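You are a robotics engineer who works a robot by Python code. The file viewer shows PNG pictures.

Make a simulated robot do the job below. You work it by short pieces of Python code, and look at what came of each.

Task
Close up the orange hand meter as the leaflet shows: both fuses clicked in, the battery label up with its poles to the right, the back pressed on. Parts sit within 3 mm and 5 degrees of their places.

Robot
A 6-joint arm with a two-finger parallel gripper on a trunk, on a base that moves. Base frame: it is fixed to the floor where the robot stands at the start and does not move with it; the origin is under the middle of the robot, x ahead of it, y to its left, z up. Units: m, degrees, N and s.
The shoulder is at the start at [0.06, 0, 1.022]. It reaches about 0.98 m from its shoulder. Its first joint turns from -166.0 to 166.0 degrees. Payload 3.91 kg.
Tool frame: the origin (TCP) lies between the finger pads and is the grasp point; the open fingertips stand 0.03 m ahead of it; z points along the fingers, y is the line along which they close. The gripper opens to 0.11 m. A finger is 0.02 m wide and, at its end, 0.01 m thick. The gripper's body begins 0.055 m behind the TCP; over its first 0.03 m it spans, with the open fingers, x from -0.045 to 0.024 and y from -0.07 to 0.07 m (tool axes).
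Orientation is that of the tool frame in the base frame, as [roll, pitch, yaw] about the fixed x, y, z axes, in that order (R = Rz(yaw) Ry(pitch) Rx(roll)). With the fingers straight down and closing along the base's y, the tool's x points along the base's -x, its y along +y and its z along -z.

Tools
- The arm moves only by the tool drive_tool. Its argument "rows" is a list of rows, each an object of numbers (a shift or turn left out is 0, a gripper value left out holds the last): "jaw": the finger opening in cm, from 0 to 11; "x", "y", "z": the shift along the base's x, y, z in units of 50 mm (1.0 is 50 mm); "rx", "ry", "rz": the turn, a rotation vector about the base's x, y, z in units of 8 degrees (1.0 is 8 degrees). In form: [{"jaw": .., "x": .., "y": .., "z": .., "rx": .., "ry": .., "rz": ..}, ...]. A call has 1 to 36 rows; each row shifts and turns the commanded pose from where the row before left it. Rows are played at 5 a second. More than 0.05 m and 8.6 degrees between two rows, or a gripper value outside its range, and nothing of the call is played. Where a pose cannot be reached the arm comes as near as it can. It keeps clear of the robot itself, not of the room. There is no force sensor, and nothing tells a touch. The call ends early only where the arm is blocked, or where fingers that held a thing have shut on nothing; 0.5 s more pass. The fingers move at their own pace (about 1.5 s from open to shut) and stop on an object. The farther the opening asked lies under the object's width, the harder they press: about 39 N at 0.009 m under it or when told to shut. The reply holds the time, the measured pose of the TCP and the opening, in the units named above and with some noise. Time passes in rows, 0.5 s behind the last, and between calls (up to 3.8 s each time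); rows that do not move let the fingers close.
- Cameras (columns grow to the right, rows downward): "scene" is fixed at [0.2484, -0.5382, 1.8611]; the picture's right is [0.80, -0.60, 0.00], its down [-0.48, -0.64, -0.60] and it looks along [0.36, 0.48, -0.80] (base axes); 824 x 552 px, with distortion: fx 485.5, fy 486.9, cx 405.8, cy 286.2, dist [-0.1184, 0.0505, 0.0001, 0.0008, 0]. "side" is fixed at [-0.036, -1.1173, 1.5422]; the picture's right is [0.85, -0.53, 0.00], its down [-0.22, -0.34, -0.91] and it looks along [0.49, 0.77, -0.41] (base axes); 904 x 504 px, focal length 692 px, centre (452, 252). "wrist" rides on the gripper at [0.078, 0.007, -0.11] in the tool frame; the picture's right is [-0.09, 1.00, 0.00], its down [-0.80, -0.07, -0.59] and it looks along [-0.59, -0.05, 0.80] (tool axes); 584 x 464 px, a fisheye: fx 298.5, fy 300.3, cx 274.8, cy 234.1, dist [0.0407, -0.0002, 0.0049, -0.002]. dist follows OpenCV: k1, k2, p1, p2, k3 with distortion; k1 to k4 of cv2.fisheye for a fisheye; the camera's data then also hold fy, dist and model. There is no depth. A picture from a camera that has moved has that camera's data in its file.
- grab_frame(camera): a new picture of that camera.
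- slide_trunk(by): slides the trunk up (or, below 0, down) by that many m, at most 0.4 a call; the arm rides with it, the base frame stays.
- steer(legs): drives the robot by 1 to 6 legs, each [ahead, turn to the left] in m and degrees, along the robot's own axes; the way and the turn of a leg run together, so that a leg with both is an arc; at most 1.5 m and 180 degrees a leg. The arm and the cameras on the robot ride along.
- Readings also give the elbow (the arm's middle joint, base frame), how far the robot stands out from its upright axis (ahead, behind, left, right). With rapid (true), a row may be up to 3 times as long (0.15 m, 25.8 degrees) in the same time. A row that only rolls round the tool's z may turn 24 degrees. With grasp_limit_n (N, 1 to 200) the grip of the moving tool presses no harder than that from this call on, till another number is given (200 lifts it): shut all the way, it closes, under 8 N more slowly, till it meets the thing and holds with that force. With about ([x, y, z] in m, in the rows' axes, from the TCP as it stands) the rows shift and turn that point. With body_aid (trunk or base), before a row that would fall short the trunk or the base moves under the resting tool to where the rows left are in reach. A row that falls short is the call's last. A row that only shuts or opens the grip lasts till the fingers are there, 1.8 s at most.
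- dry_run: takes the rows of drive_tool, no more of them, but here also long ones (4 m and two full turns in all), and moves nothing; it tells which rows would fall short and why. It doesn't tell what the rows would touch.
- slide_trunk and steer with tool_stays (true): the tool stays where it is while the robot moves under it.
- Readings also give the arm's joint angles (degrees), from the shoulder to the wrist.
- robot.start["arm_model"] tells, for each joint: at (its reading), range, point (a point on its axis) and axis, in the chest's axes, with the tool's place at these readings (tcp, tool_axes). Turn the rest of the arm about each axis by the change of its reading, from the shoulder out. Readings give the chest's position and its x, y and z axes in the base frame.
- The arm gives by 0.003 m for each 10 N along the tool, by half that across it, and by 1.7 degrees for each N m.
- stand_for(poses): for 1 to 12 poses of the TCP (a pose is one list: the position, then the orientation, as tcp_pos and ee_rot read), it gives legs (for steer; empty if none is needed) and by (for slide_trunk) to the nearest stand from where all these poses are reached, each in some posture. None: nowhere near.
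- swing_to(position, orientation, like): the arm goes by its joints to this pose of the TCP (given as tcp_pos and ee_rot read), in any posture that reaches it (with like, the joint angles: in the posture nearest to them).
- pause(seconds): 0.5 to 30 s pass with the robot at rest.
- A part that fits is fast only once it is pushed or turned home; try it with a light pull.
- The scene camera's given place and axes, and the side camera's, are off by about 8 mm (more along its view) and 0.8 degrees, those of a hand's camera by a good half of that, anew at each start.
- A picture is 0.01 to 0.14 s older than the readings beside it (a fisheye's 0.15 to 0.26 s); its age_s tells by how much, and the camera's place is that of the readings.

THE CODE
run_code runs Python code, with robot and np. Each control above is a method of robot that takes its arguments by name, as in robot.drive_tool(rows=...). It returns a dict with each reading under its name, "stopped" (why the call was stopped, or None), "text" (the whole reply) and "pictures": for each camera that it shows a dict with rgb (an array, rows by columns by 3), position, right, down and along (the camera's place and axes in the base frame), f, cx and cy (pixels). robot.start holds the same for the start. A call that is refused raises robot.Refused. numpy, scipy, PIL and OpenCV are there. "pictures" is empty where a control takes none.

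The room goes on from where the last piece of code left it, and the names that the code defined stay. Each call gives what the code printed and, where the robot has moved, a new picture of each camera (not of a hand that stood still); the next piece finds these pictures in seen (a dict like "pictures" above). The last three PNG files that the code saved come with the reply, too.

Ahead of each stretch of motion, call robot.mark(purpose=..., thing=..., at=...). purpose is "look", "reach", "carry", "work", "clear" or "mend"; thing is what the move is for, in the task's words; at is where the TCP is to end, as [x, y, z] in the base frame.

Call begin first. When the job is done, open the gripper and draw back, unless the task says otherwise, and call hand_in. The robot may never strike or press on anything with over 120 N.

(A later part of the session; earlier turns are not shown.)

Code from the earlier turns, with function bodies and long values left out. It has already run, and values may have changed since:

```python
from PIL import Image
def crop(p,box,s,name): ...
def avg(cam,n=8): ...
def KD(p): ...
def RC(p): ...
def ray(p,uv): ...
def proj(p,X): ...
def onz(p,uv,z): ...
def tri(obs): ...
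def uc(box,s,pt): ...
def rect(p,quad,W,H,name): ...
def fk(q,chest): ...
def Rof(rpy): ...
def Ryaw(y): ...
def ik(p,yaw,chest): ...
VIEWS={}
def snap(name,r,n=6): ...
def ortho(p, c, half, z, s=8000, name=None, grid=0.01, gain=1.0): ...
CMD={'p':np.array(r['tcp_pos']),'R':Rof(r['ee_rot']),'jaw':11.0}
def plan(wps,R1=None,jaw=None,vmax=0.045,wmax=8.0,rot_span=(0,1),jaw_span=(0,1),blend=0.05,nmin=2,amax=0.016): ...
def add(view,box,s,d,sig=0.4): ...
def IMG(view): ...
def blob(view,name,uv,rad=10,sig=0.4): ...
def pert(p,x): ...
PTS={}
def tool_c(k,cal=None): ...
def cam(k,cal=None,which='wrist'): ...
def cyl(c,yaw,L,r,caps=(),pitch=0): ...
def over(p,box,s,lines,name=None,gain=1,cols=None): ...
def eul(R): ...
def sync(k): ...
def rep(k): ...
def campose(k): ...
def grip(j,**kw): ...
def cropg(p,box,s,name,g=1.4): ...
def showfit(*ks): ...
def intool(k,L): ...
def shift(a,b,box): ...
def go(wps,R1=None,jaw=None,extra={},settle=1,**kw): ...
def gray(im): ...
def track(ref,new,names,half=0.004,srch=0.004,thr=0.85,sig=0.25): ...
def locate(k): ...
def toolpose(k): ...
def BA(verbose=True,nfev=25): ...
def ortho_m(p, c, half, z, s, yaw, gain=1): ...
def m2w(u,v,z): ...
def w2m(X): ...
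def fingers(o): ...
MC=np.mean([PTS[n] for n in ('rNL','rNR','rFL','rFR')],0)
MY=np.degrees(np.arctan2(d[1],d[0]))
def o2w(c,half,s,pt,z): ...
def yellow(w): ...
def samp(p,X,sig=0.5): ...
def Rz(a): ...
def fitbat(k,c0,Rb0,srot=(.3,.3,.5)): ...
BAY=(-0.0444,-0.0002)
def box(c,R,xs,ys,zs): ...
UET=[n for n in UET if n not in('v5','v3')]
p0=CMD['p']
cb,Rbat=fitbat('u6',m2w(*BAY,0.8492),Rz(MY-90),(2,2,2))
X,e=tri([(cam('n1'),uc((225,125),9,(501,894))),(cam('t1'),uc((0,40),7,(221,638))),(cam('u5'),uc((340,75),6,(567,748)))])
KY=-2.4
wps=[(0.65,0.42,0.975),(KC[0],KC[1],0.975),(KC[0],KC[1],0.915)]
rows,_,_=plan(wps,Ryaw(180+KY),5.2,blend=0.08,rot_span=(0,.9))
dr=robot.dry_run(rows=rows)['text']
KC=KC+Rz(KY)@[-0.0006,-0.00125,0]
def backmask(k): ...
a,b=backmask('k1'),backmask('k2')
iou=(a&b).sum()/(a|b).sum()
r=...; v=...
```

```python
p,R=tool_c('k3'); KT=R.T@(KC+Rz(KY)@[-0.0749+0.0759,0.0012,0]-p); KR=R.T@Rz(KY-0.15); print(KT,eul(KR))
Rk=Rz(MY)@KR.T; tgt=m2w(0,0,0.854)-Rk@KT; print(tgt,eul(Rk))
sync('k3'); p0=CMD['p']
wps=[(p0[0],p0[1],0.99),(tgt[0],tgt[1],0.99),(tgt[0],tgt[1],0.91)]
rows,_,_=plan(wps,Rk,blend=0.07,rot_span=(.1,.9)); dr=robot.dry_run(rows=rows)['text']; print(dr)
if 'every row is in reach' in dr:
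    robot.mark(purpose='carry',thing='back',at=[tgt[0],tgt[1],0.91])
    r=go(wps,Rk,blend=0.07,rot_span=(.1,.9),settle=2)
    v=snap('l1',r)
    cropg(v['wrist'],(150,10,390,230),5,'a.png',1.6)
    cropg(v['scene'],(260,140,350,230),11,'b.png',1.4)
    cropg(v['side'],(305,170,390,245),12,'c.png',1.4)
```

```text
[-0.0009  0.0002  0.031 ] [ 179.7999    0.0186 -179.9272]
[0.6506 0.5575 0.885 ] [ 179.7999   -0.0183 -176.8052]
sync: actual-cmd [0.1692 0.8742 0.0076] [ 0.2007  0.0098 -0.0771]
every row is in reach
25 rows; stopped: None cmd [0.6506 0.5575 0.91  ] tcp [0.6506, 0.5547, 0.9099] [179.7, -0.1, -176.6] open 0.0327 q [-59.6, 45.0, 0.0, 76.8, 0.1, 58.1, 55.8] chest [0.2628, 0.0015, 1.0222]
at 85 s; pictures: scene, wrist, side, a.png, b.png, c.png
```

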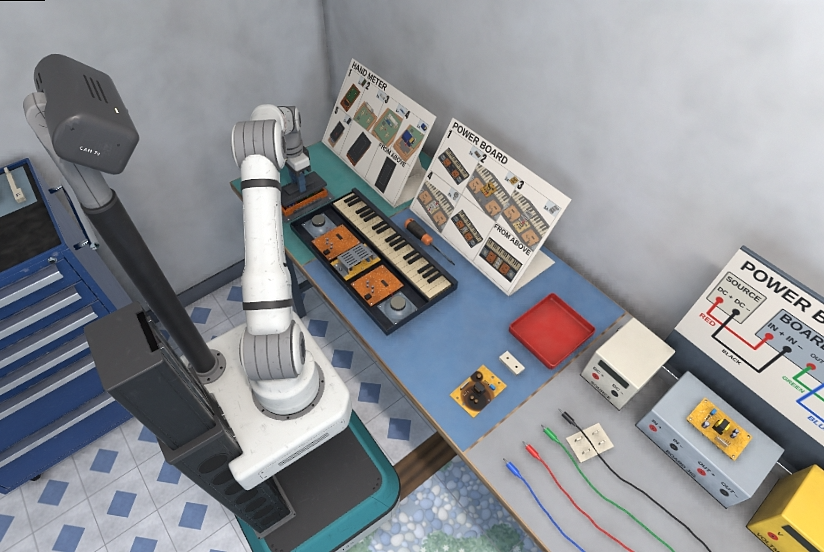

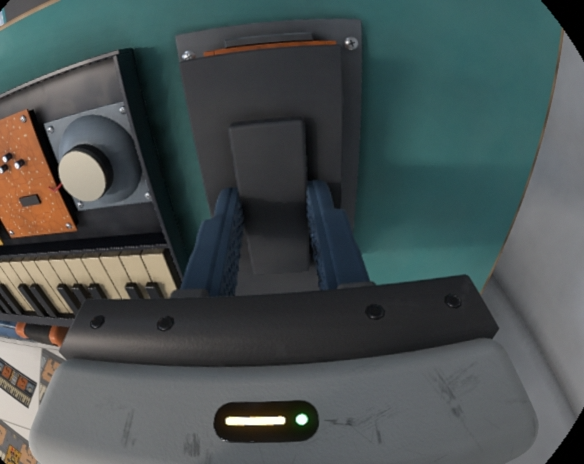

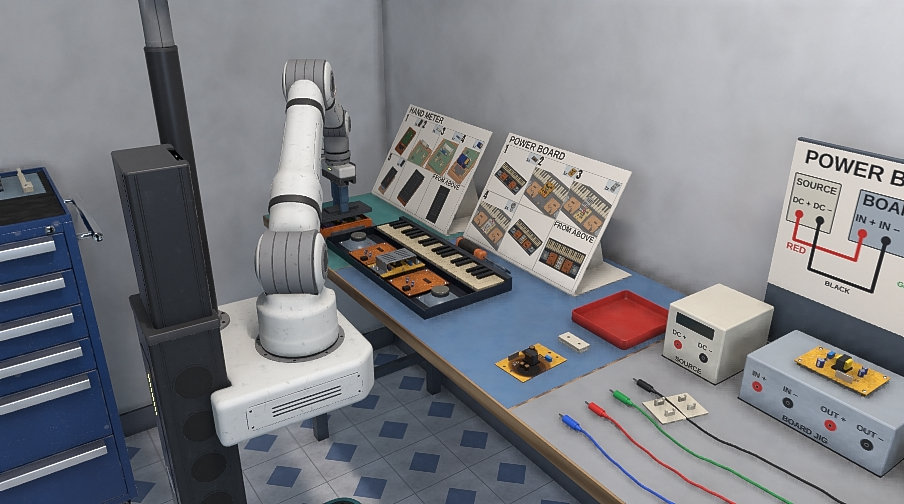

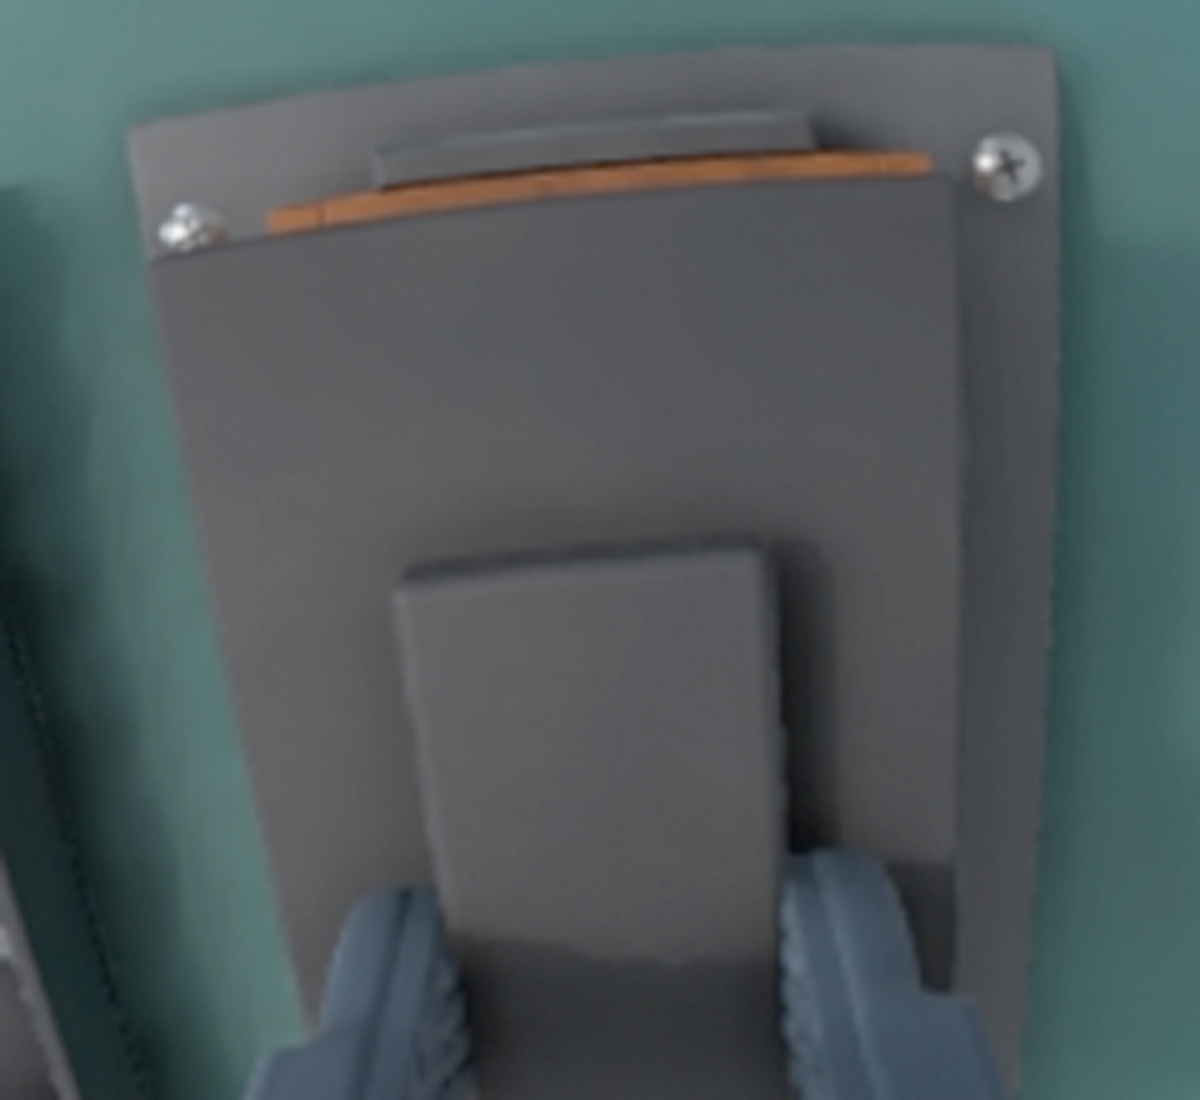

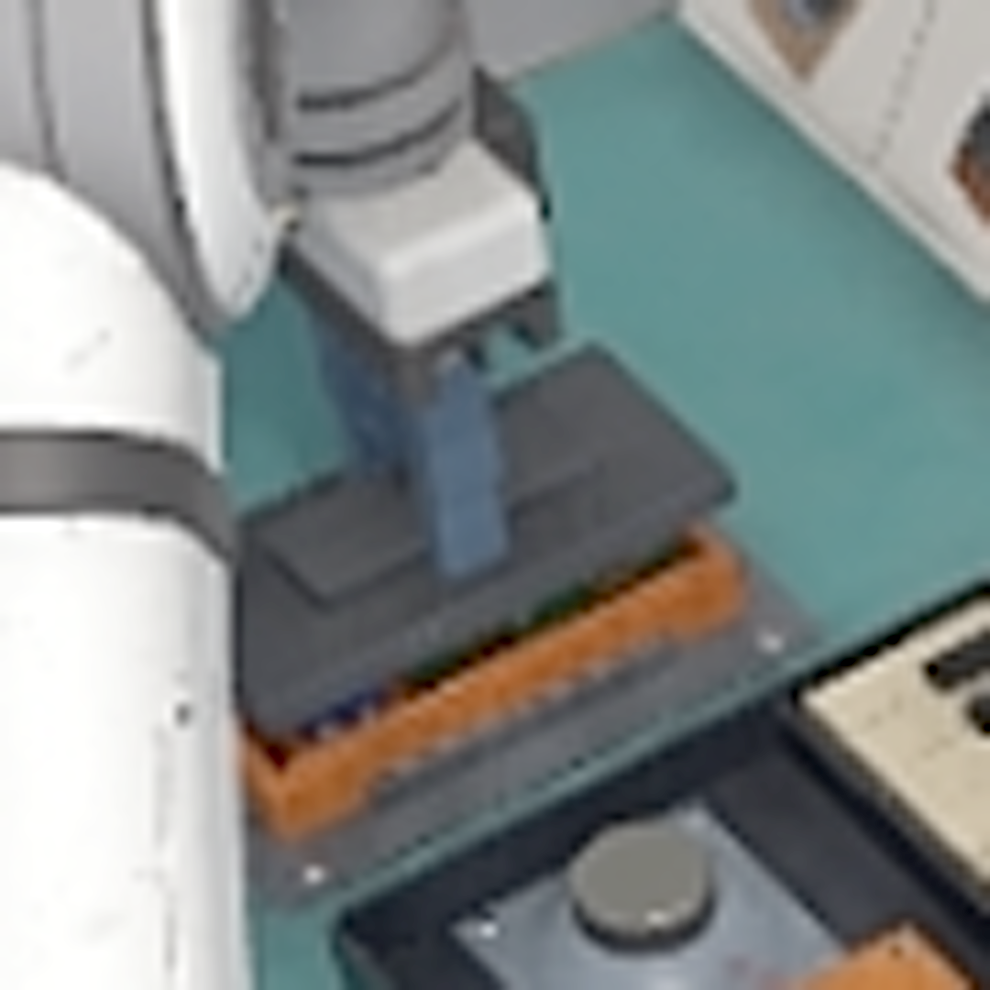

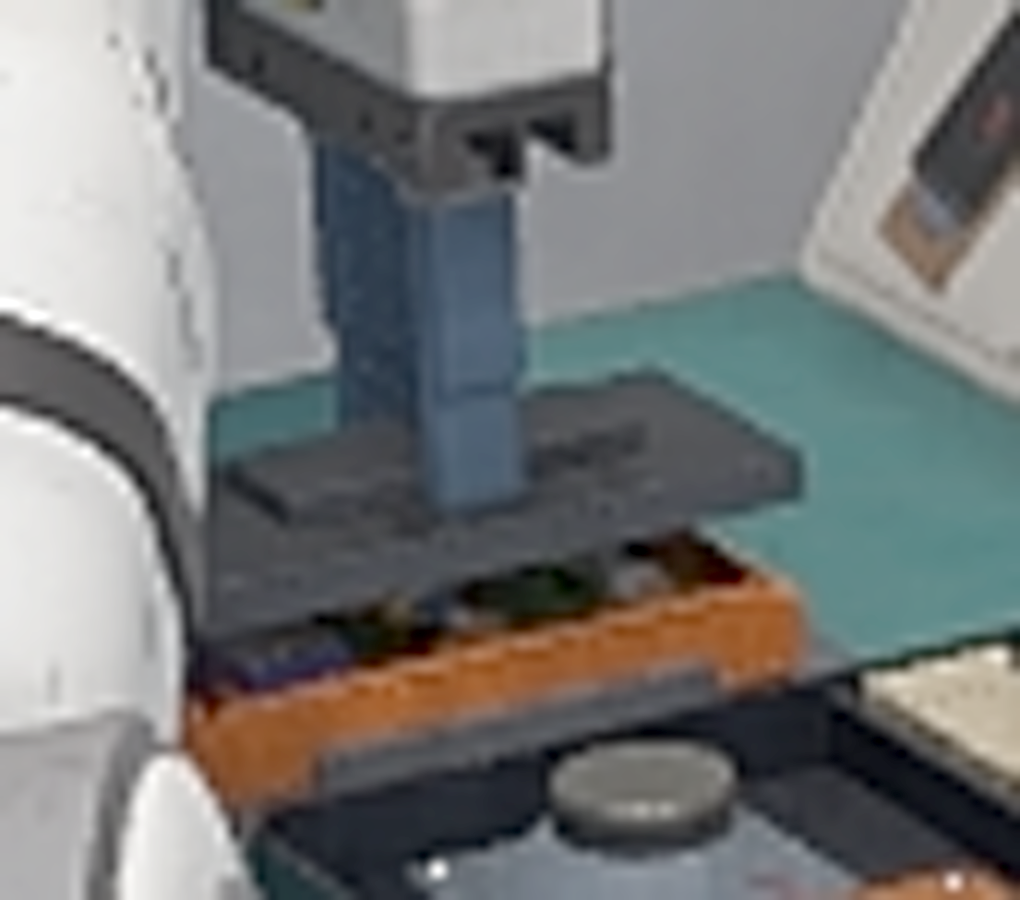

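```python
track('n1','l1',['sNL','pNL','pNR'],thr=0.7)
add('l1',(150,10),5,dict(sNR=(194,229)),0.5)
# fixed landmarks on the keyboard, for the heading
c1=cam('n1'); 
for i,(a,b) in enumerate([((124,104),(123,109)),((149,188),(148,196)),((53,122),(50,128))]):
    pass
locate('l1')
c=cam('l1'); p,R=tool_c('l1')
print('held shift',shift(VIEWS['k3']['wrist'],VIEWS['l1']['wrist'],(222,108,315,150)))
rim=onz(c,[uc((150,10),5,q) for q in [(266,210),(931,154)]],0.8435); print('case corners',[w2m(x)*1000 for x in rim])
kc=p+R@KT; print('back middle',w2m(kc)*1000,eul(R@KR))
print('back corners',[w2m(x)*1000 for x in onz(c,[uc((150,10),5,q) for q in [(148,260),(959,172)]],kc[2])])
Image.fromarray(np.vstack([ortho_m(c,m2w(-.076,0,0),(.018,.06),z,10000,MY,1.8) for z in (0.8435,kc[2])]+[ortho_m(cam('n1'),m2w(-.076,0,0),(.018,.06),0.8435,10000,MY,1.8)])).save('a.png')
```

```text
tracked 3 shift mm [-0.4541  0.6229  0.    ]
rms px 0.3306884823969527
l1 fit [0.6508 0.5543 0.9088] [ 179.7897   -0.0896 -176.4772] read [0.6503 0.5547 0.9098] [ 179.7823   -0.1131 -176.6037] cam [0.6497 0.5546 0.9094] [ 179.8645   -0.1262 -176.6074]
held shift (0.914, array([ 0.7375, -0.3219], dtype=float32))
case corners [array([-77.5251, -35.4507, 843.5   ]), array([-77.2754,  36.3783, 843.5   ])]
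back middle [  0.0523  -3.2079 877.8013] [0.0102 0.0713 3.4499]
back corners [array([-75.3518, -39.2116, 877.8013]), array([-76.0996,  31.989 , 877.8013])]
at 85 s; pictures: a.png
```

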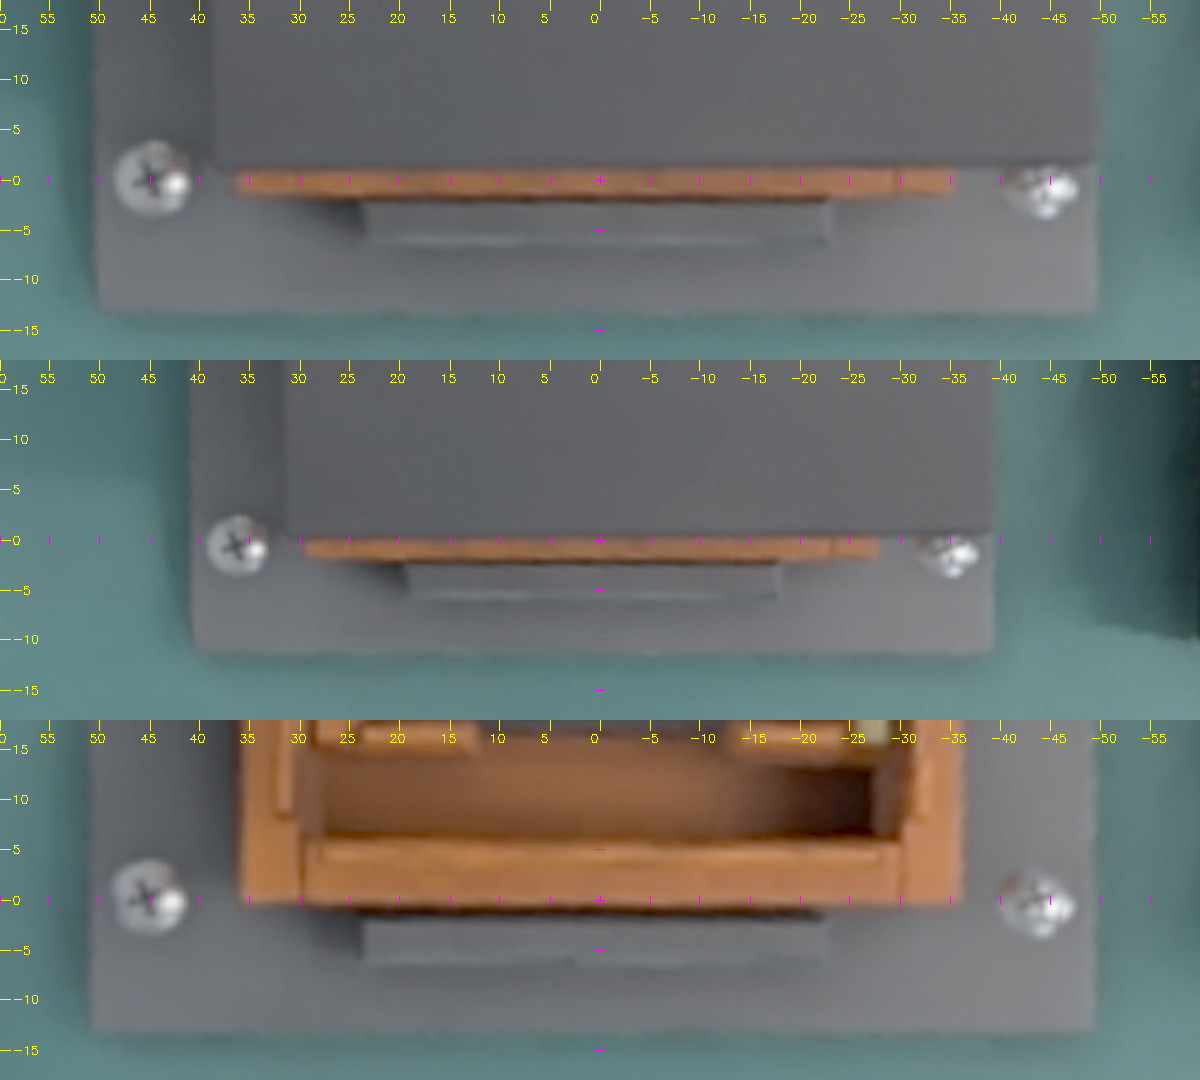

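```python
sync('l1'); p0=CMD['p']
t=p0+Rz(MY)@[-0.0018,0.0037,0]; t[2]=0.8915
robot.mark(purpose='carry',thing='back',at=list(t))
r=go([t+[0,0,0.007],t],Rz(-0.4)@CMD['R'],vmax=0.007,blend=0.004,rot_span=(0,.6),settle=2)
v=snap('l2',r); FIX=['sNL','pNL','pNR','sNR']; track('l1','l2',FIX,thr=0.7); locate('l2')
c=cam('l2'); p,R=tool_c('l2'); kc=p+R@KT; print('back middle',w2m(kc)*1000,eul(R@KR))
Image.fromarray(np.vstack([ortho_m(c,m2w(-.076,0,0),(.018,.06),0.8435,10000,MY,1.8),ortho_m(c,m2w(-.046,0,0),(.04,.06),kc[2],10000,MY,1.8)])).save('a.png')
cropg(v['side'],(305,180,390,245),12,'c.png',1.4)
```

```text
sync: actual-cmd [ 0.2679 -3.2083 -1.1902] [0.0061 0.0718 0.328 ]
6 rows; stopped: None cmd [0.6488 0.5579 0.8915] tcp [0.65, 0.5607, 0.891] [179.8, -0.1, -177.1] open 0.0327 q [-60.0, 46.9, 0.0, 76.3, 0.2, 56.7, 56.7] chest [0.2629, 0.0016, 1.0222]
tracked 4 shift mm [1.1469 0.6947 0.    ]
rms px 0.2960670048760529
l2 fit [0.6488 0.5599 0.8905] [ 179.8285   -0.1017 -176.9887] read [0.6499 0.5605 0.8915] [ 179.8215   -0.1032 -177.0771] cam [0.6498 0.5602 0.8926] [ 179.843    -0.1063 -177.0541]
back middle [ -1.7182   2.5522 859.5156] [-0.0287  0.0833  2.9384]
at 86 s; pictures: scene, wrist, side, a.png, c.png
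```

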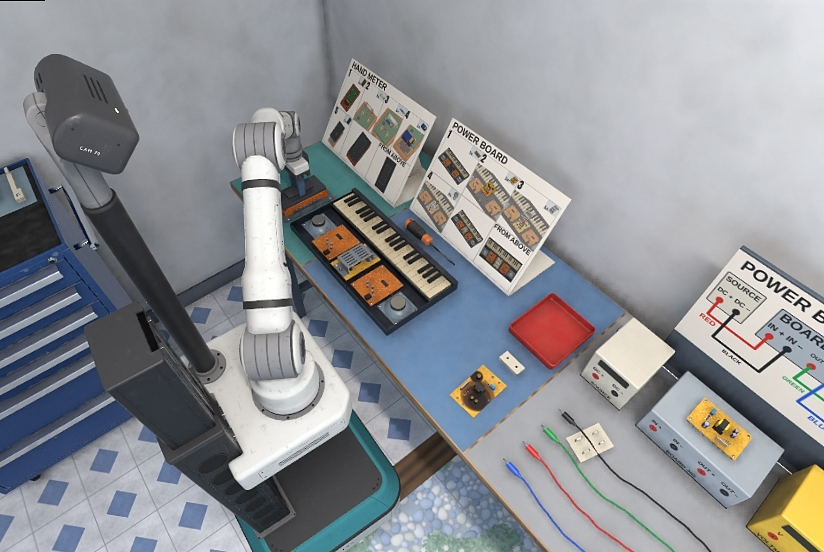

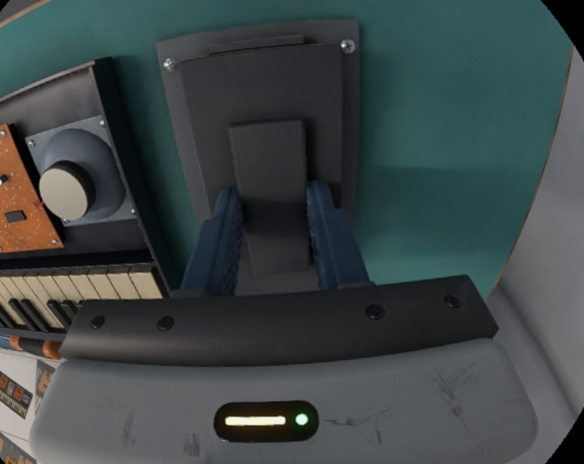

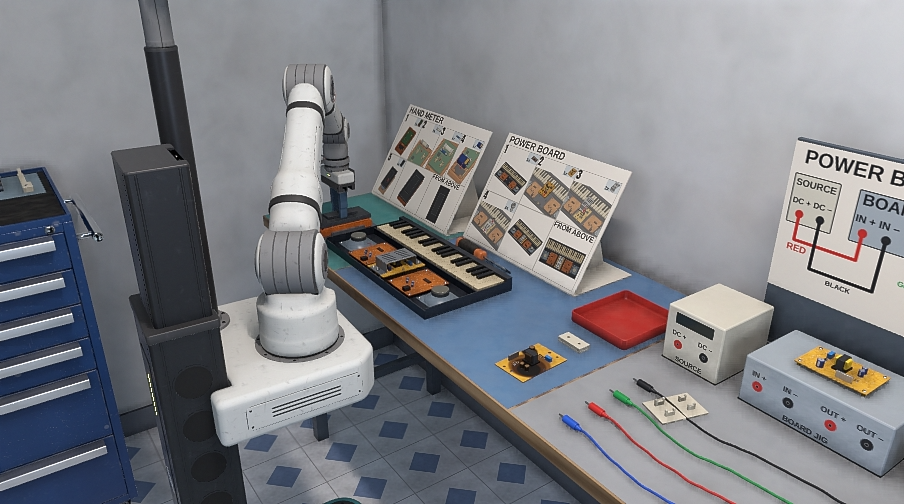

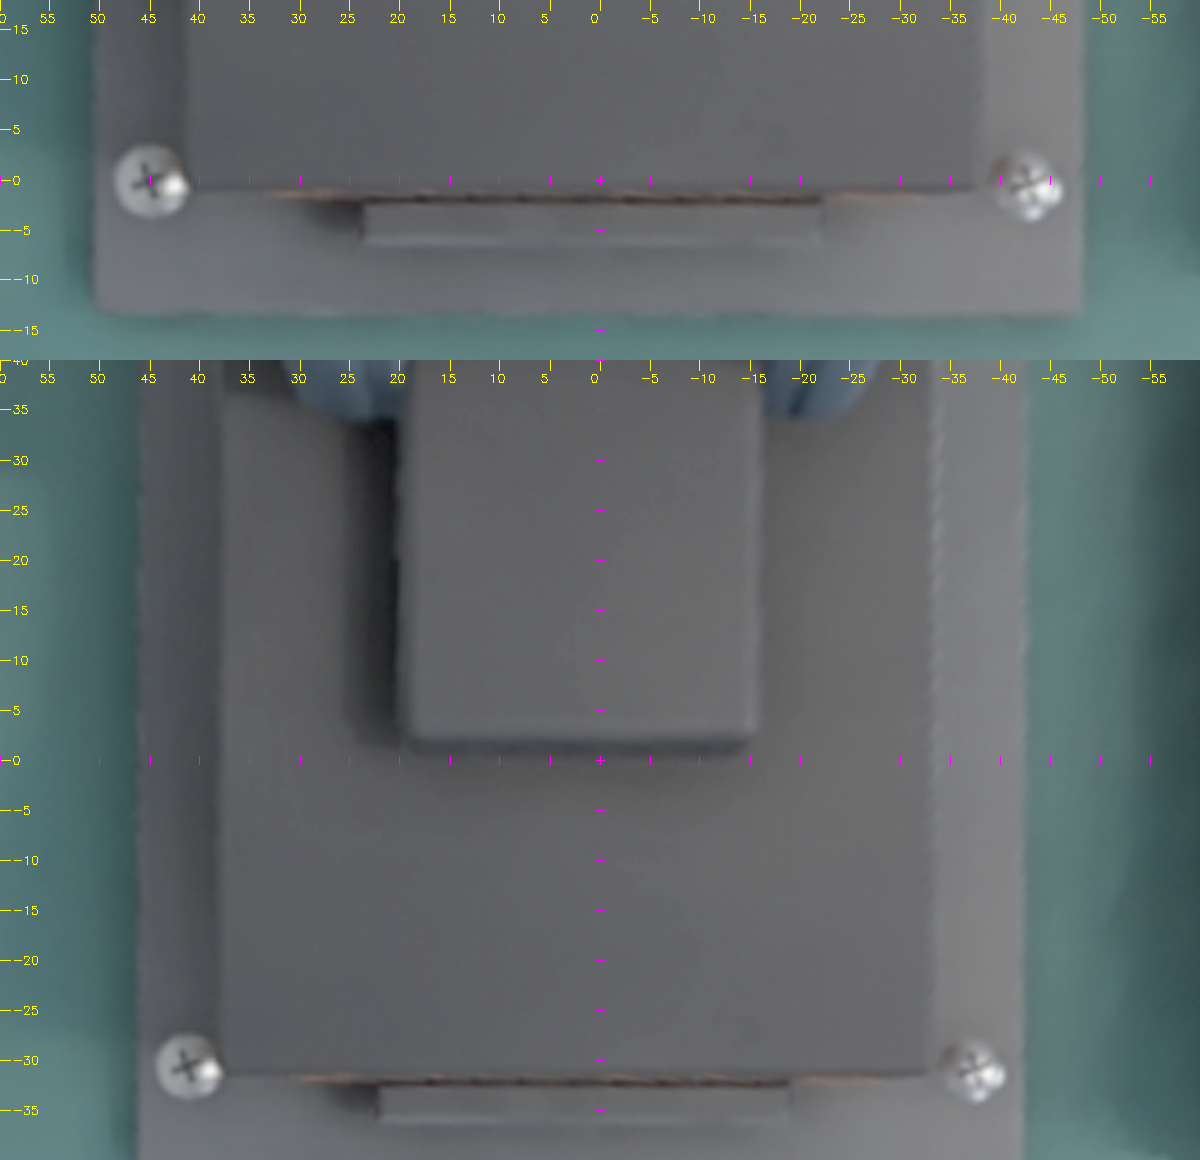

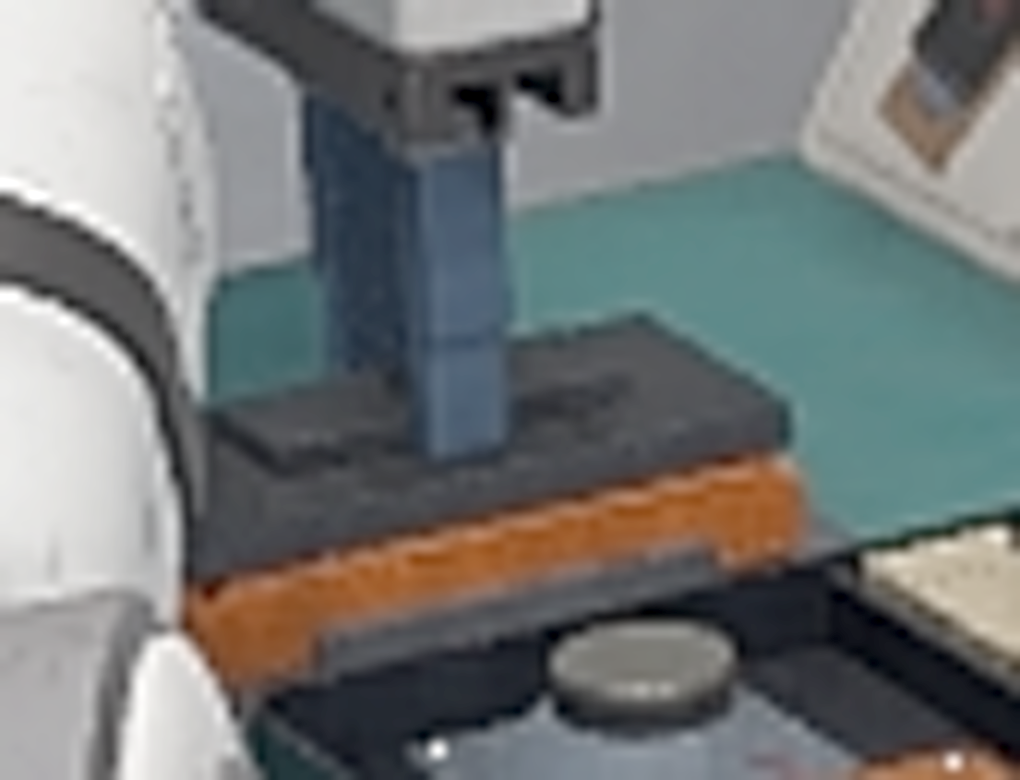

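```python
sync('l2'); p0=CMD['p']
t=p0+Rz(MY)@[0.0001,-0.0019,-0.002]
robot.mark(purpose='carry',thing='back',at=list(t))
r=go([t],Rz(0.1)@CMD['R'],vmax=0.003,settle=2)
v=snap('l3',r); track('l2','l3',FIX,thr=0.7); locate('l3')
c=cam('l3'); p,R=tool_c('l3'); kc=p+R@KT; print('back middle',w2m(kc)*1000,eul(R@KR))
Image.fromarray(ortho_m(c,m2w(-.046,0,0),(.04,.06),kc[2],10000,MY,1.8)).save('a.png')
cropg(v['side'],(305,180,390,245),12,'c.png',1.4)
```

```text
sync: actual-cmd [-0.0807  2.0871 -0.9755] [-0.0394  0.01   -0.1115]
4 rows; stopped: None cmd [0.649  0.558  0.8885] tcp [0.6497, 0.5569, 0.8882] [179.8, -0.1, -177.1] open 0.0327 q [-59.9, 46.8, 0.0, 76.9, 0.1, 56.2, 56.7] chest [0.2629, 0.0016, 1.0222]
tracked 4 shift mm [ 0.6556 -0.9826  0.    ]
rms px 0.5015641229631622
l3 fit [0.649  0.5583 0.8886] [ 179.8039   -0.0951 -177.0381] read [0.6497 0.5572 0.8883] [ 179.8189   -0.0803 -177.0857] cam [0.6496 0.558  0.8887] [ 179.8377   -0.0606 -177.0713]
back middle [ -1.5391   0.8611 857.6004] [-0.0041  0.0768  2.889 ]
at 87 s; pictures: scene, wrist, side, a.png, c.png
```

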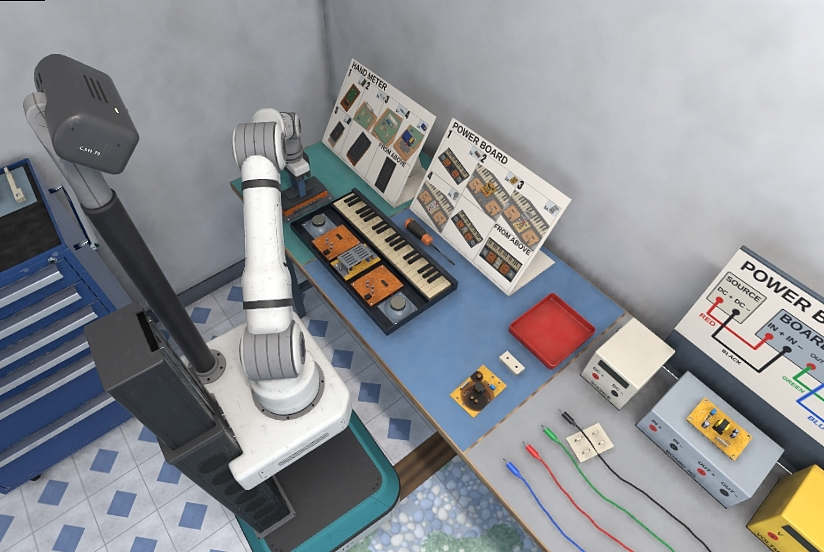

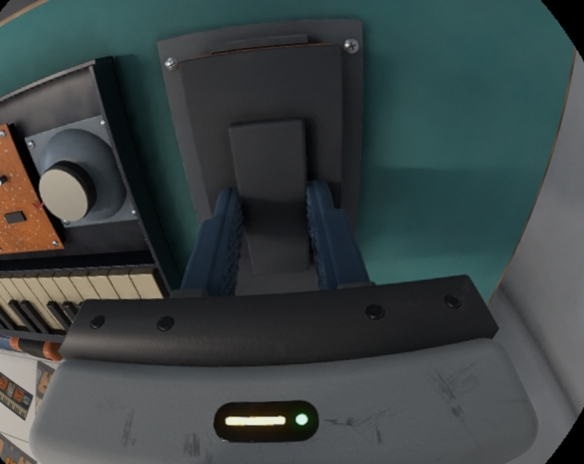

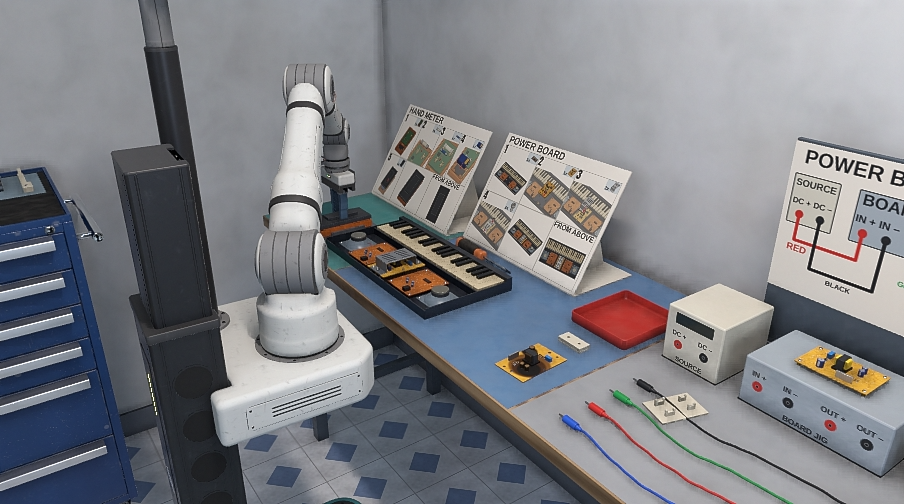

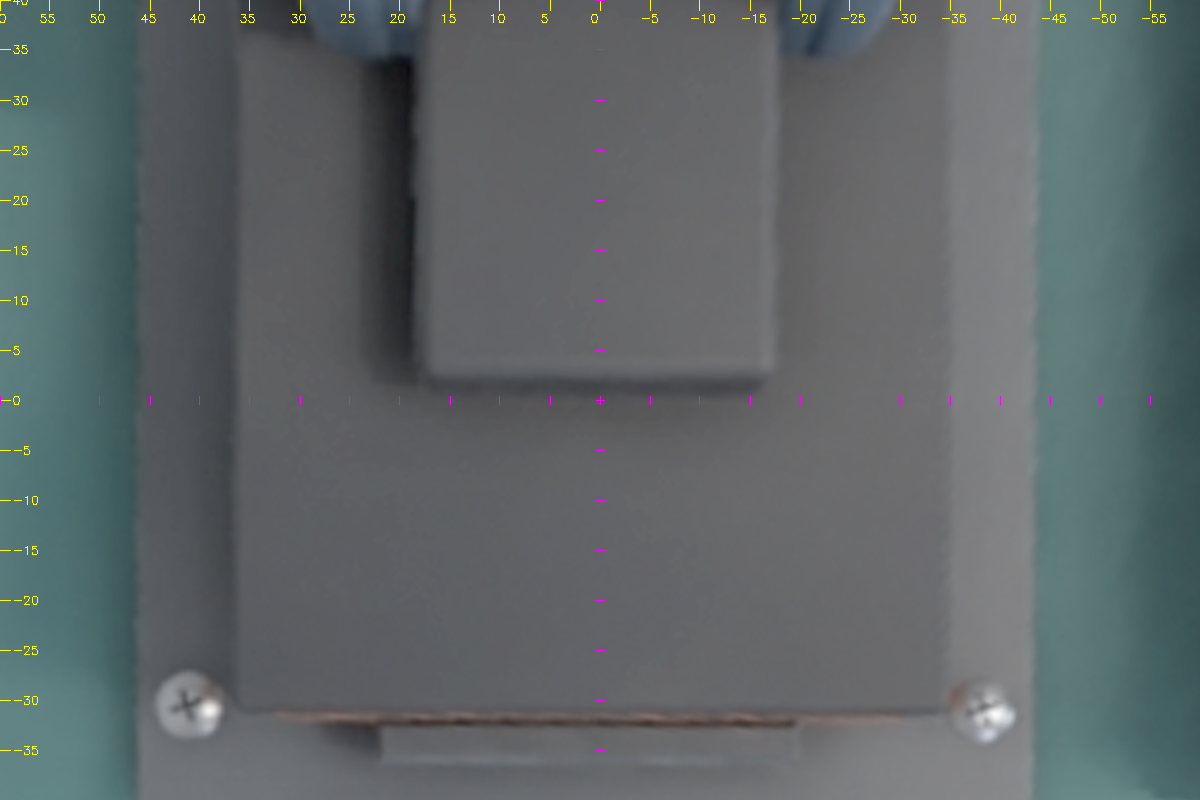

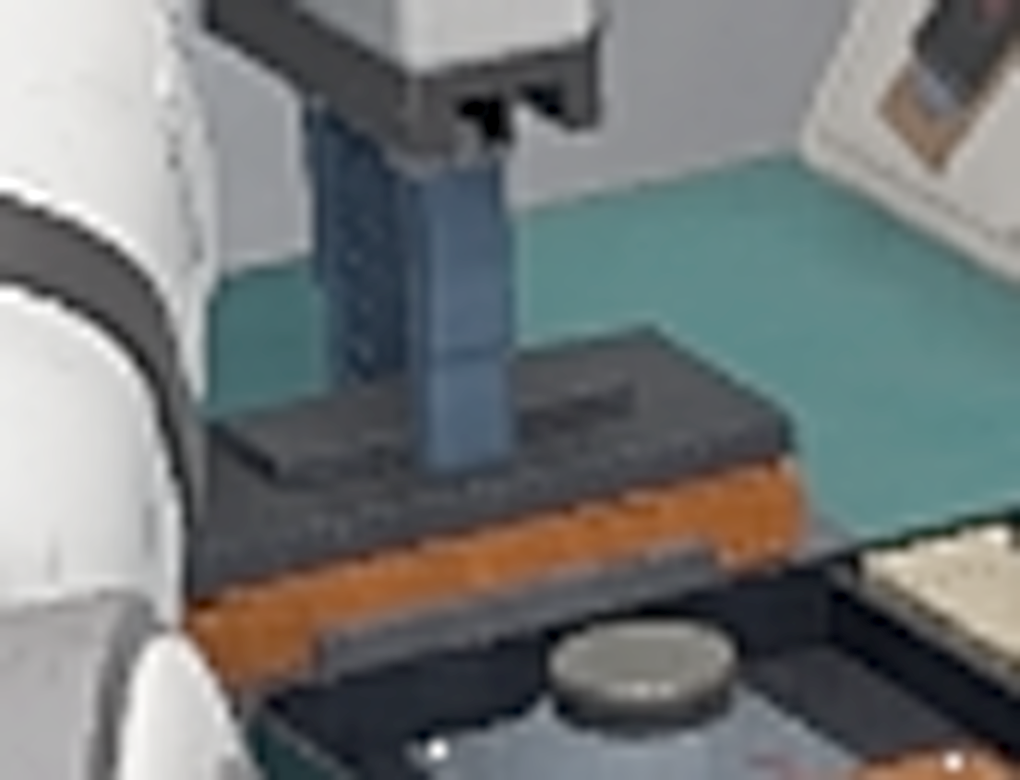

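```python
sync('l3'); p0=CMD['p']
robot.mark(purpose='work',thing='back',at=[p0[0],p0[1],0.8845])
r=go([(p0[0],p0[1]-0.0002,0.8755)],vmax=0.003,settle=2)
v=snap('l4',r); FIX=['sNL','pNL','pNR']; track('l3','l4',FIX,thr=0.7); locate('l4')
c=cam('l4'); p,R=tool_c('l4'); kc=p+R@KT; print('back middle',w2m(kc)*1000,eul(R@KR))
print('held shift',shift(VIEWS['l3']['wrist'],v['wrist'],(222,108,315,150)),'side hand',shift(VIEWS['l3']['side'],v['side'],(333,168,361,200)))
def sideov(k,ztop):
    L=box(m2w(-.0013,.0004,0),Rz(MY),(-.076,.076),(-.0357,.0357),(0.8435,ztop))
    return over(cam(k,which='side'),(312,196,382,244),16,L,gain=1.5,cols=[(0,255,0),(255,0,255)])
Image.fromarray(ortho_m(c,m2w(-.046,0,0),(.04,.06),kc[2],10000,MY,1.8)).save('a.png')
Image.fromarray(sideov('l4',0.854)).save('b.png')
cropg(v['side'],(305,180,390,245),12,'c.png',1.4)
```

```text
sync: actual-cmd [0.0645 0.2001 0.0846] [ 0.0249 -0.0052 -0.1494]
10 rows; stopped: None cmd [0.649  0.5581 0.8755] tcp [0.6496, 0.5577, 0.886] [-180.0, 0.1, -177.2] open 0.0327 q [-60.0, 47.3, 0.0, 76.5, -0.1, 56.2, 56.9] chest [0.2609, -0.001, 1.0215]
tracked 3 shift mm [ 0.213  -0.1402  0.    ]
rms px 0.4447479822856274
l4 fit [0.6489 0.5582 0.8854] [ 179.9908    0.0318 -177.1297] read [0.6492 0.5579 0.886 ] [-179.9994    0.0261 -177.1502] cam [0.6483 0.5583 0.8859] [-179.9988   -0.0479 -177.1003]
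back middle [ -1.6311   0.673  854.4409] [-0.1908 -0.0504  2.7975]
held shift (1.0, array([0.0258, 0.0146], dtype=float32)) side hand (0.998, array([-0.001 ,  0.8589], dtype=float32))
at 89 s; pictures: scene, wrist, side, a.png, b.png, c.png
```

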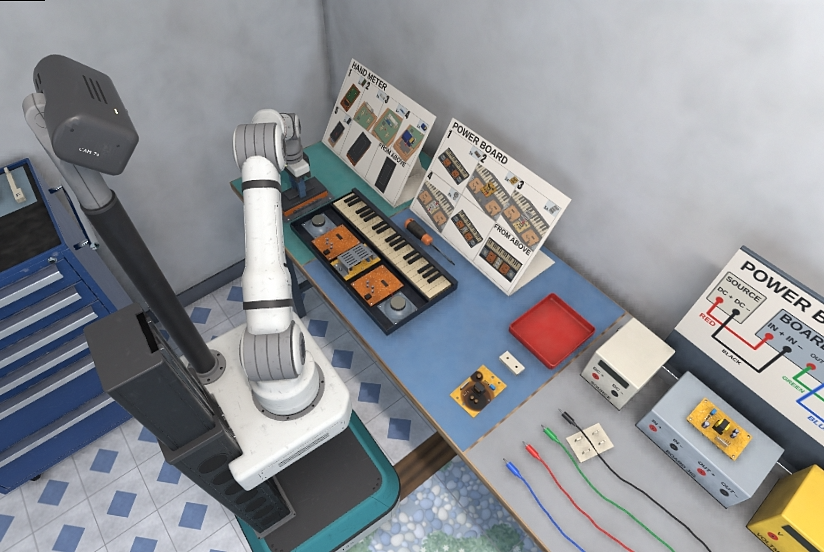

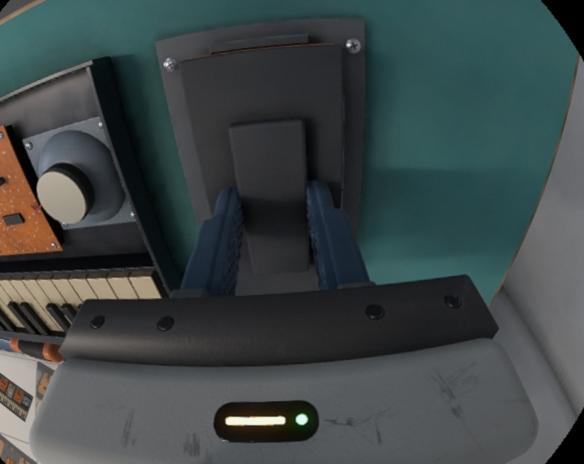

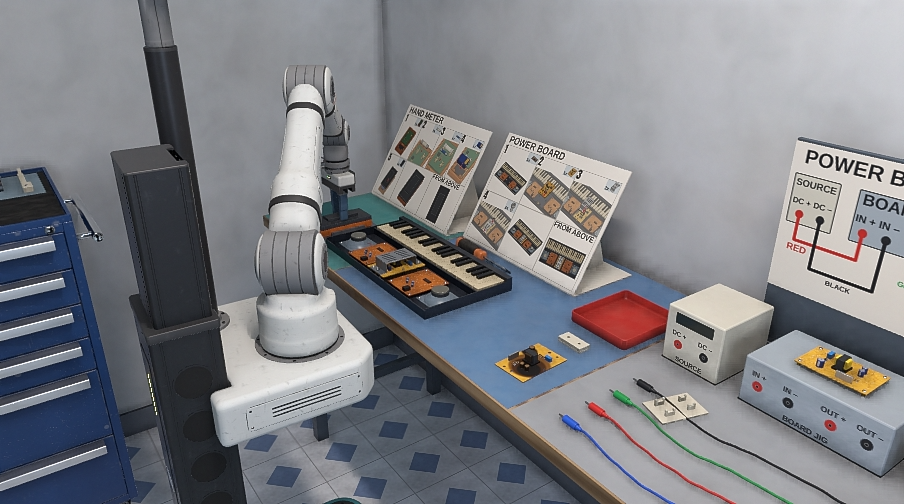

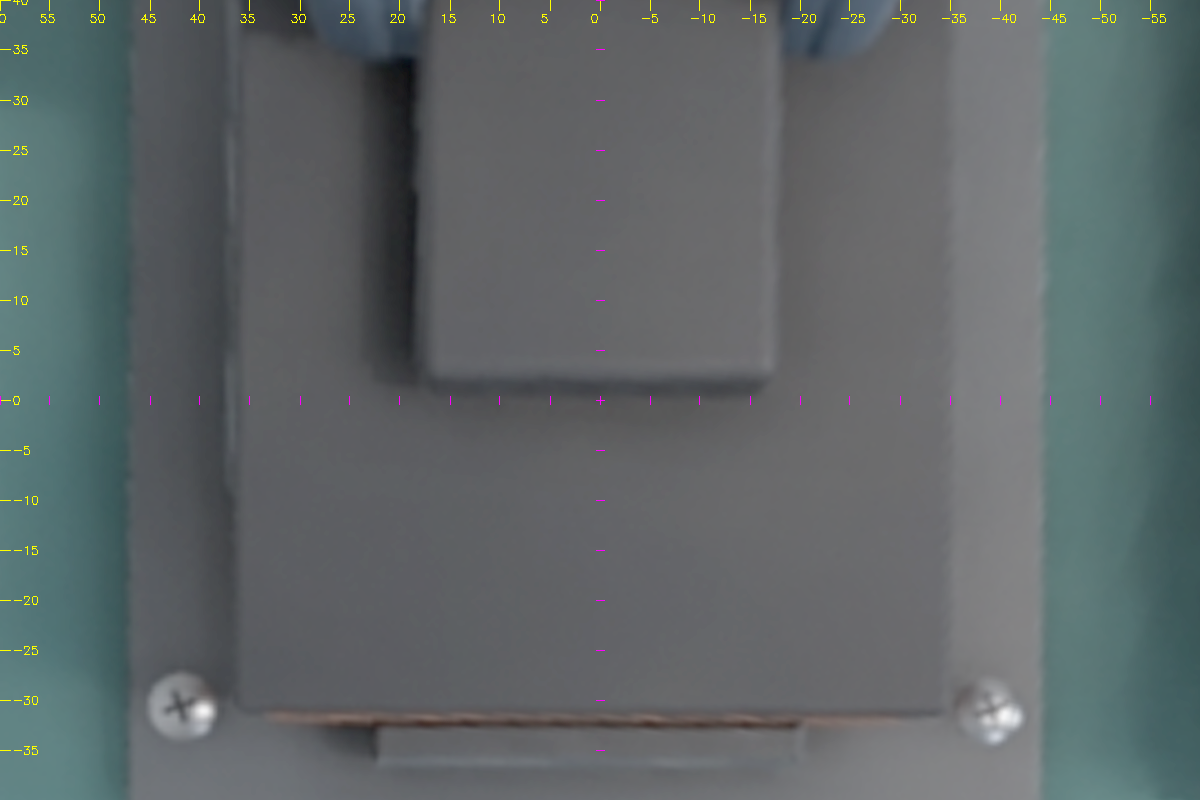

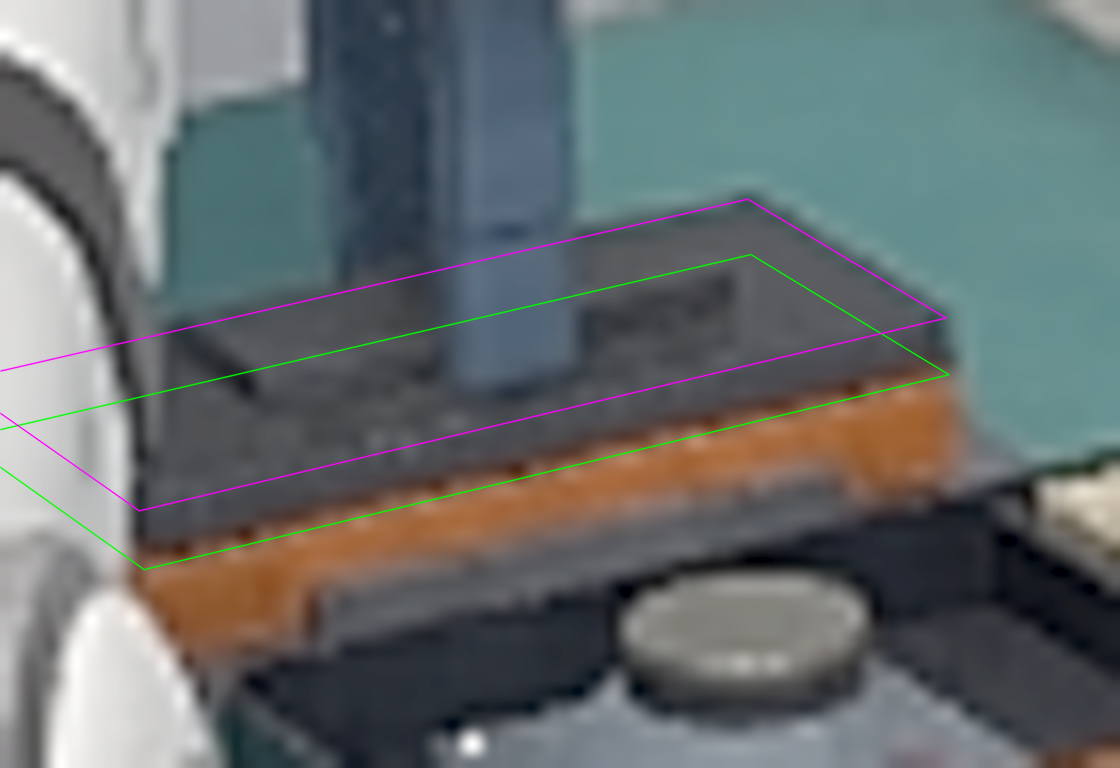

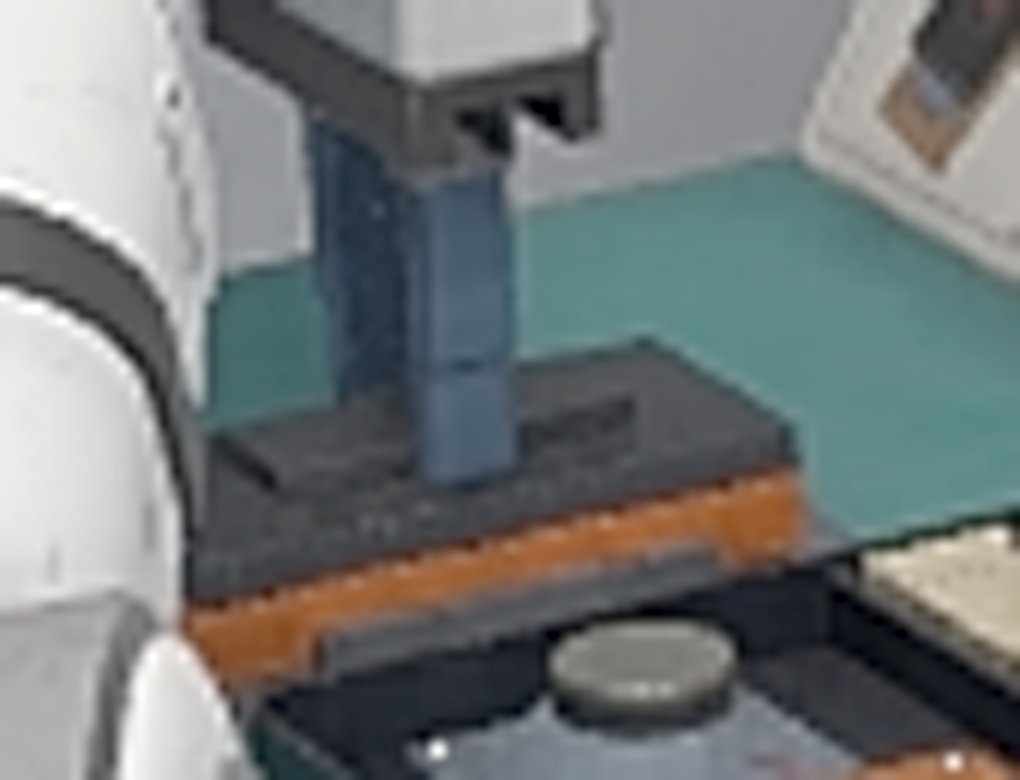

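```python
robot.mark(purpose='work',thing='back',at=[p0[0],p0[1],0.884])
r=go([CMD['p']-[0,0,0.0055]],vmax=0.002,settle=2)
v=snap('l5',r); track('l4','l5',FIX,thr=0.7); locate('l5')
c=cam('l5'); p,R=tool_c('l5'); kc=p+R@KT; print('back middle',w2m(kc)*1000,eul(R@KR))
print('held shift',shift(VIEWS['l4']['wrist'],v['wrist'],(222,108,315,150)),'side hand',shift(VIEWS['l4']['side'],v['side'],(333,168,361,200)))
Image.fromarray(sideov('l5',0.854)).save('b.png')
Image.fromarray(np.vstack([over(VIEWS[k]['side'],(312,200,382,240),15,[],gain=1.4) for k in ('l4','l5')])).save('c.png')
```

```text
8 rows; stopped: None cmd [0.649  0.5581 0.87  ] tcp [0.6496, 0.5577, 0.886] [-180.0, 0.1, -177.2] open 0.0327 q [-60.0, 47.5, 0.0, 76.2, -0.1, 56.3, 56.9] chest [0.2607, -0.0015, 1.0212]
tracked 3 shift mm [ 0.2669 -0.1345  0.    ]
rms px 0.3929721458878008
l5 fit [0.6489 0.5582 0.8853] [ 179.9925    0.0412 -177.1304] read [0.6492 0.5579 0.886 ] [-179.9962    0.0339 -177.151 ] cam [0.6483 0.5583 0.886 ] [-179.9925   -0.0323 -177.1021]
back middle [ -1.6067   0.7317 854.2887] [-0.1925 -0.0598  2.7968]
held shift (0.999, array([-0.0392, -0.0027], dtype=float32)) side hand (1.0, array([-0.0137,  0.0047], dtype=float32))
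at 91 s; pictures: scene, wrist, side, b.png, c.png
```

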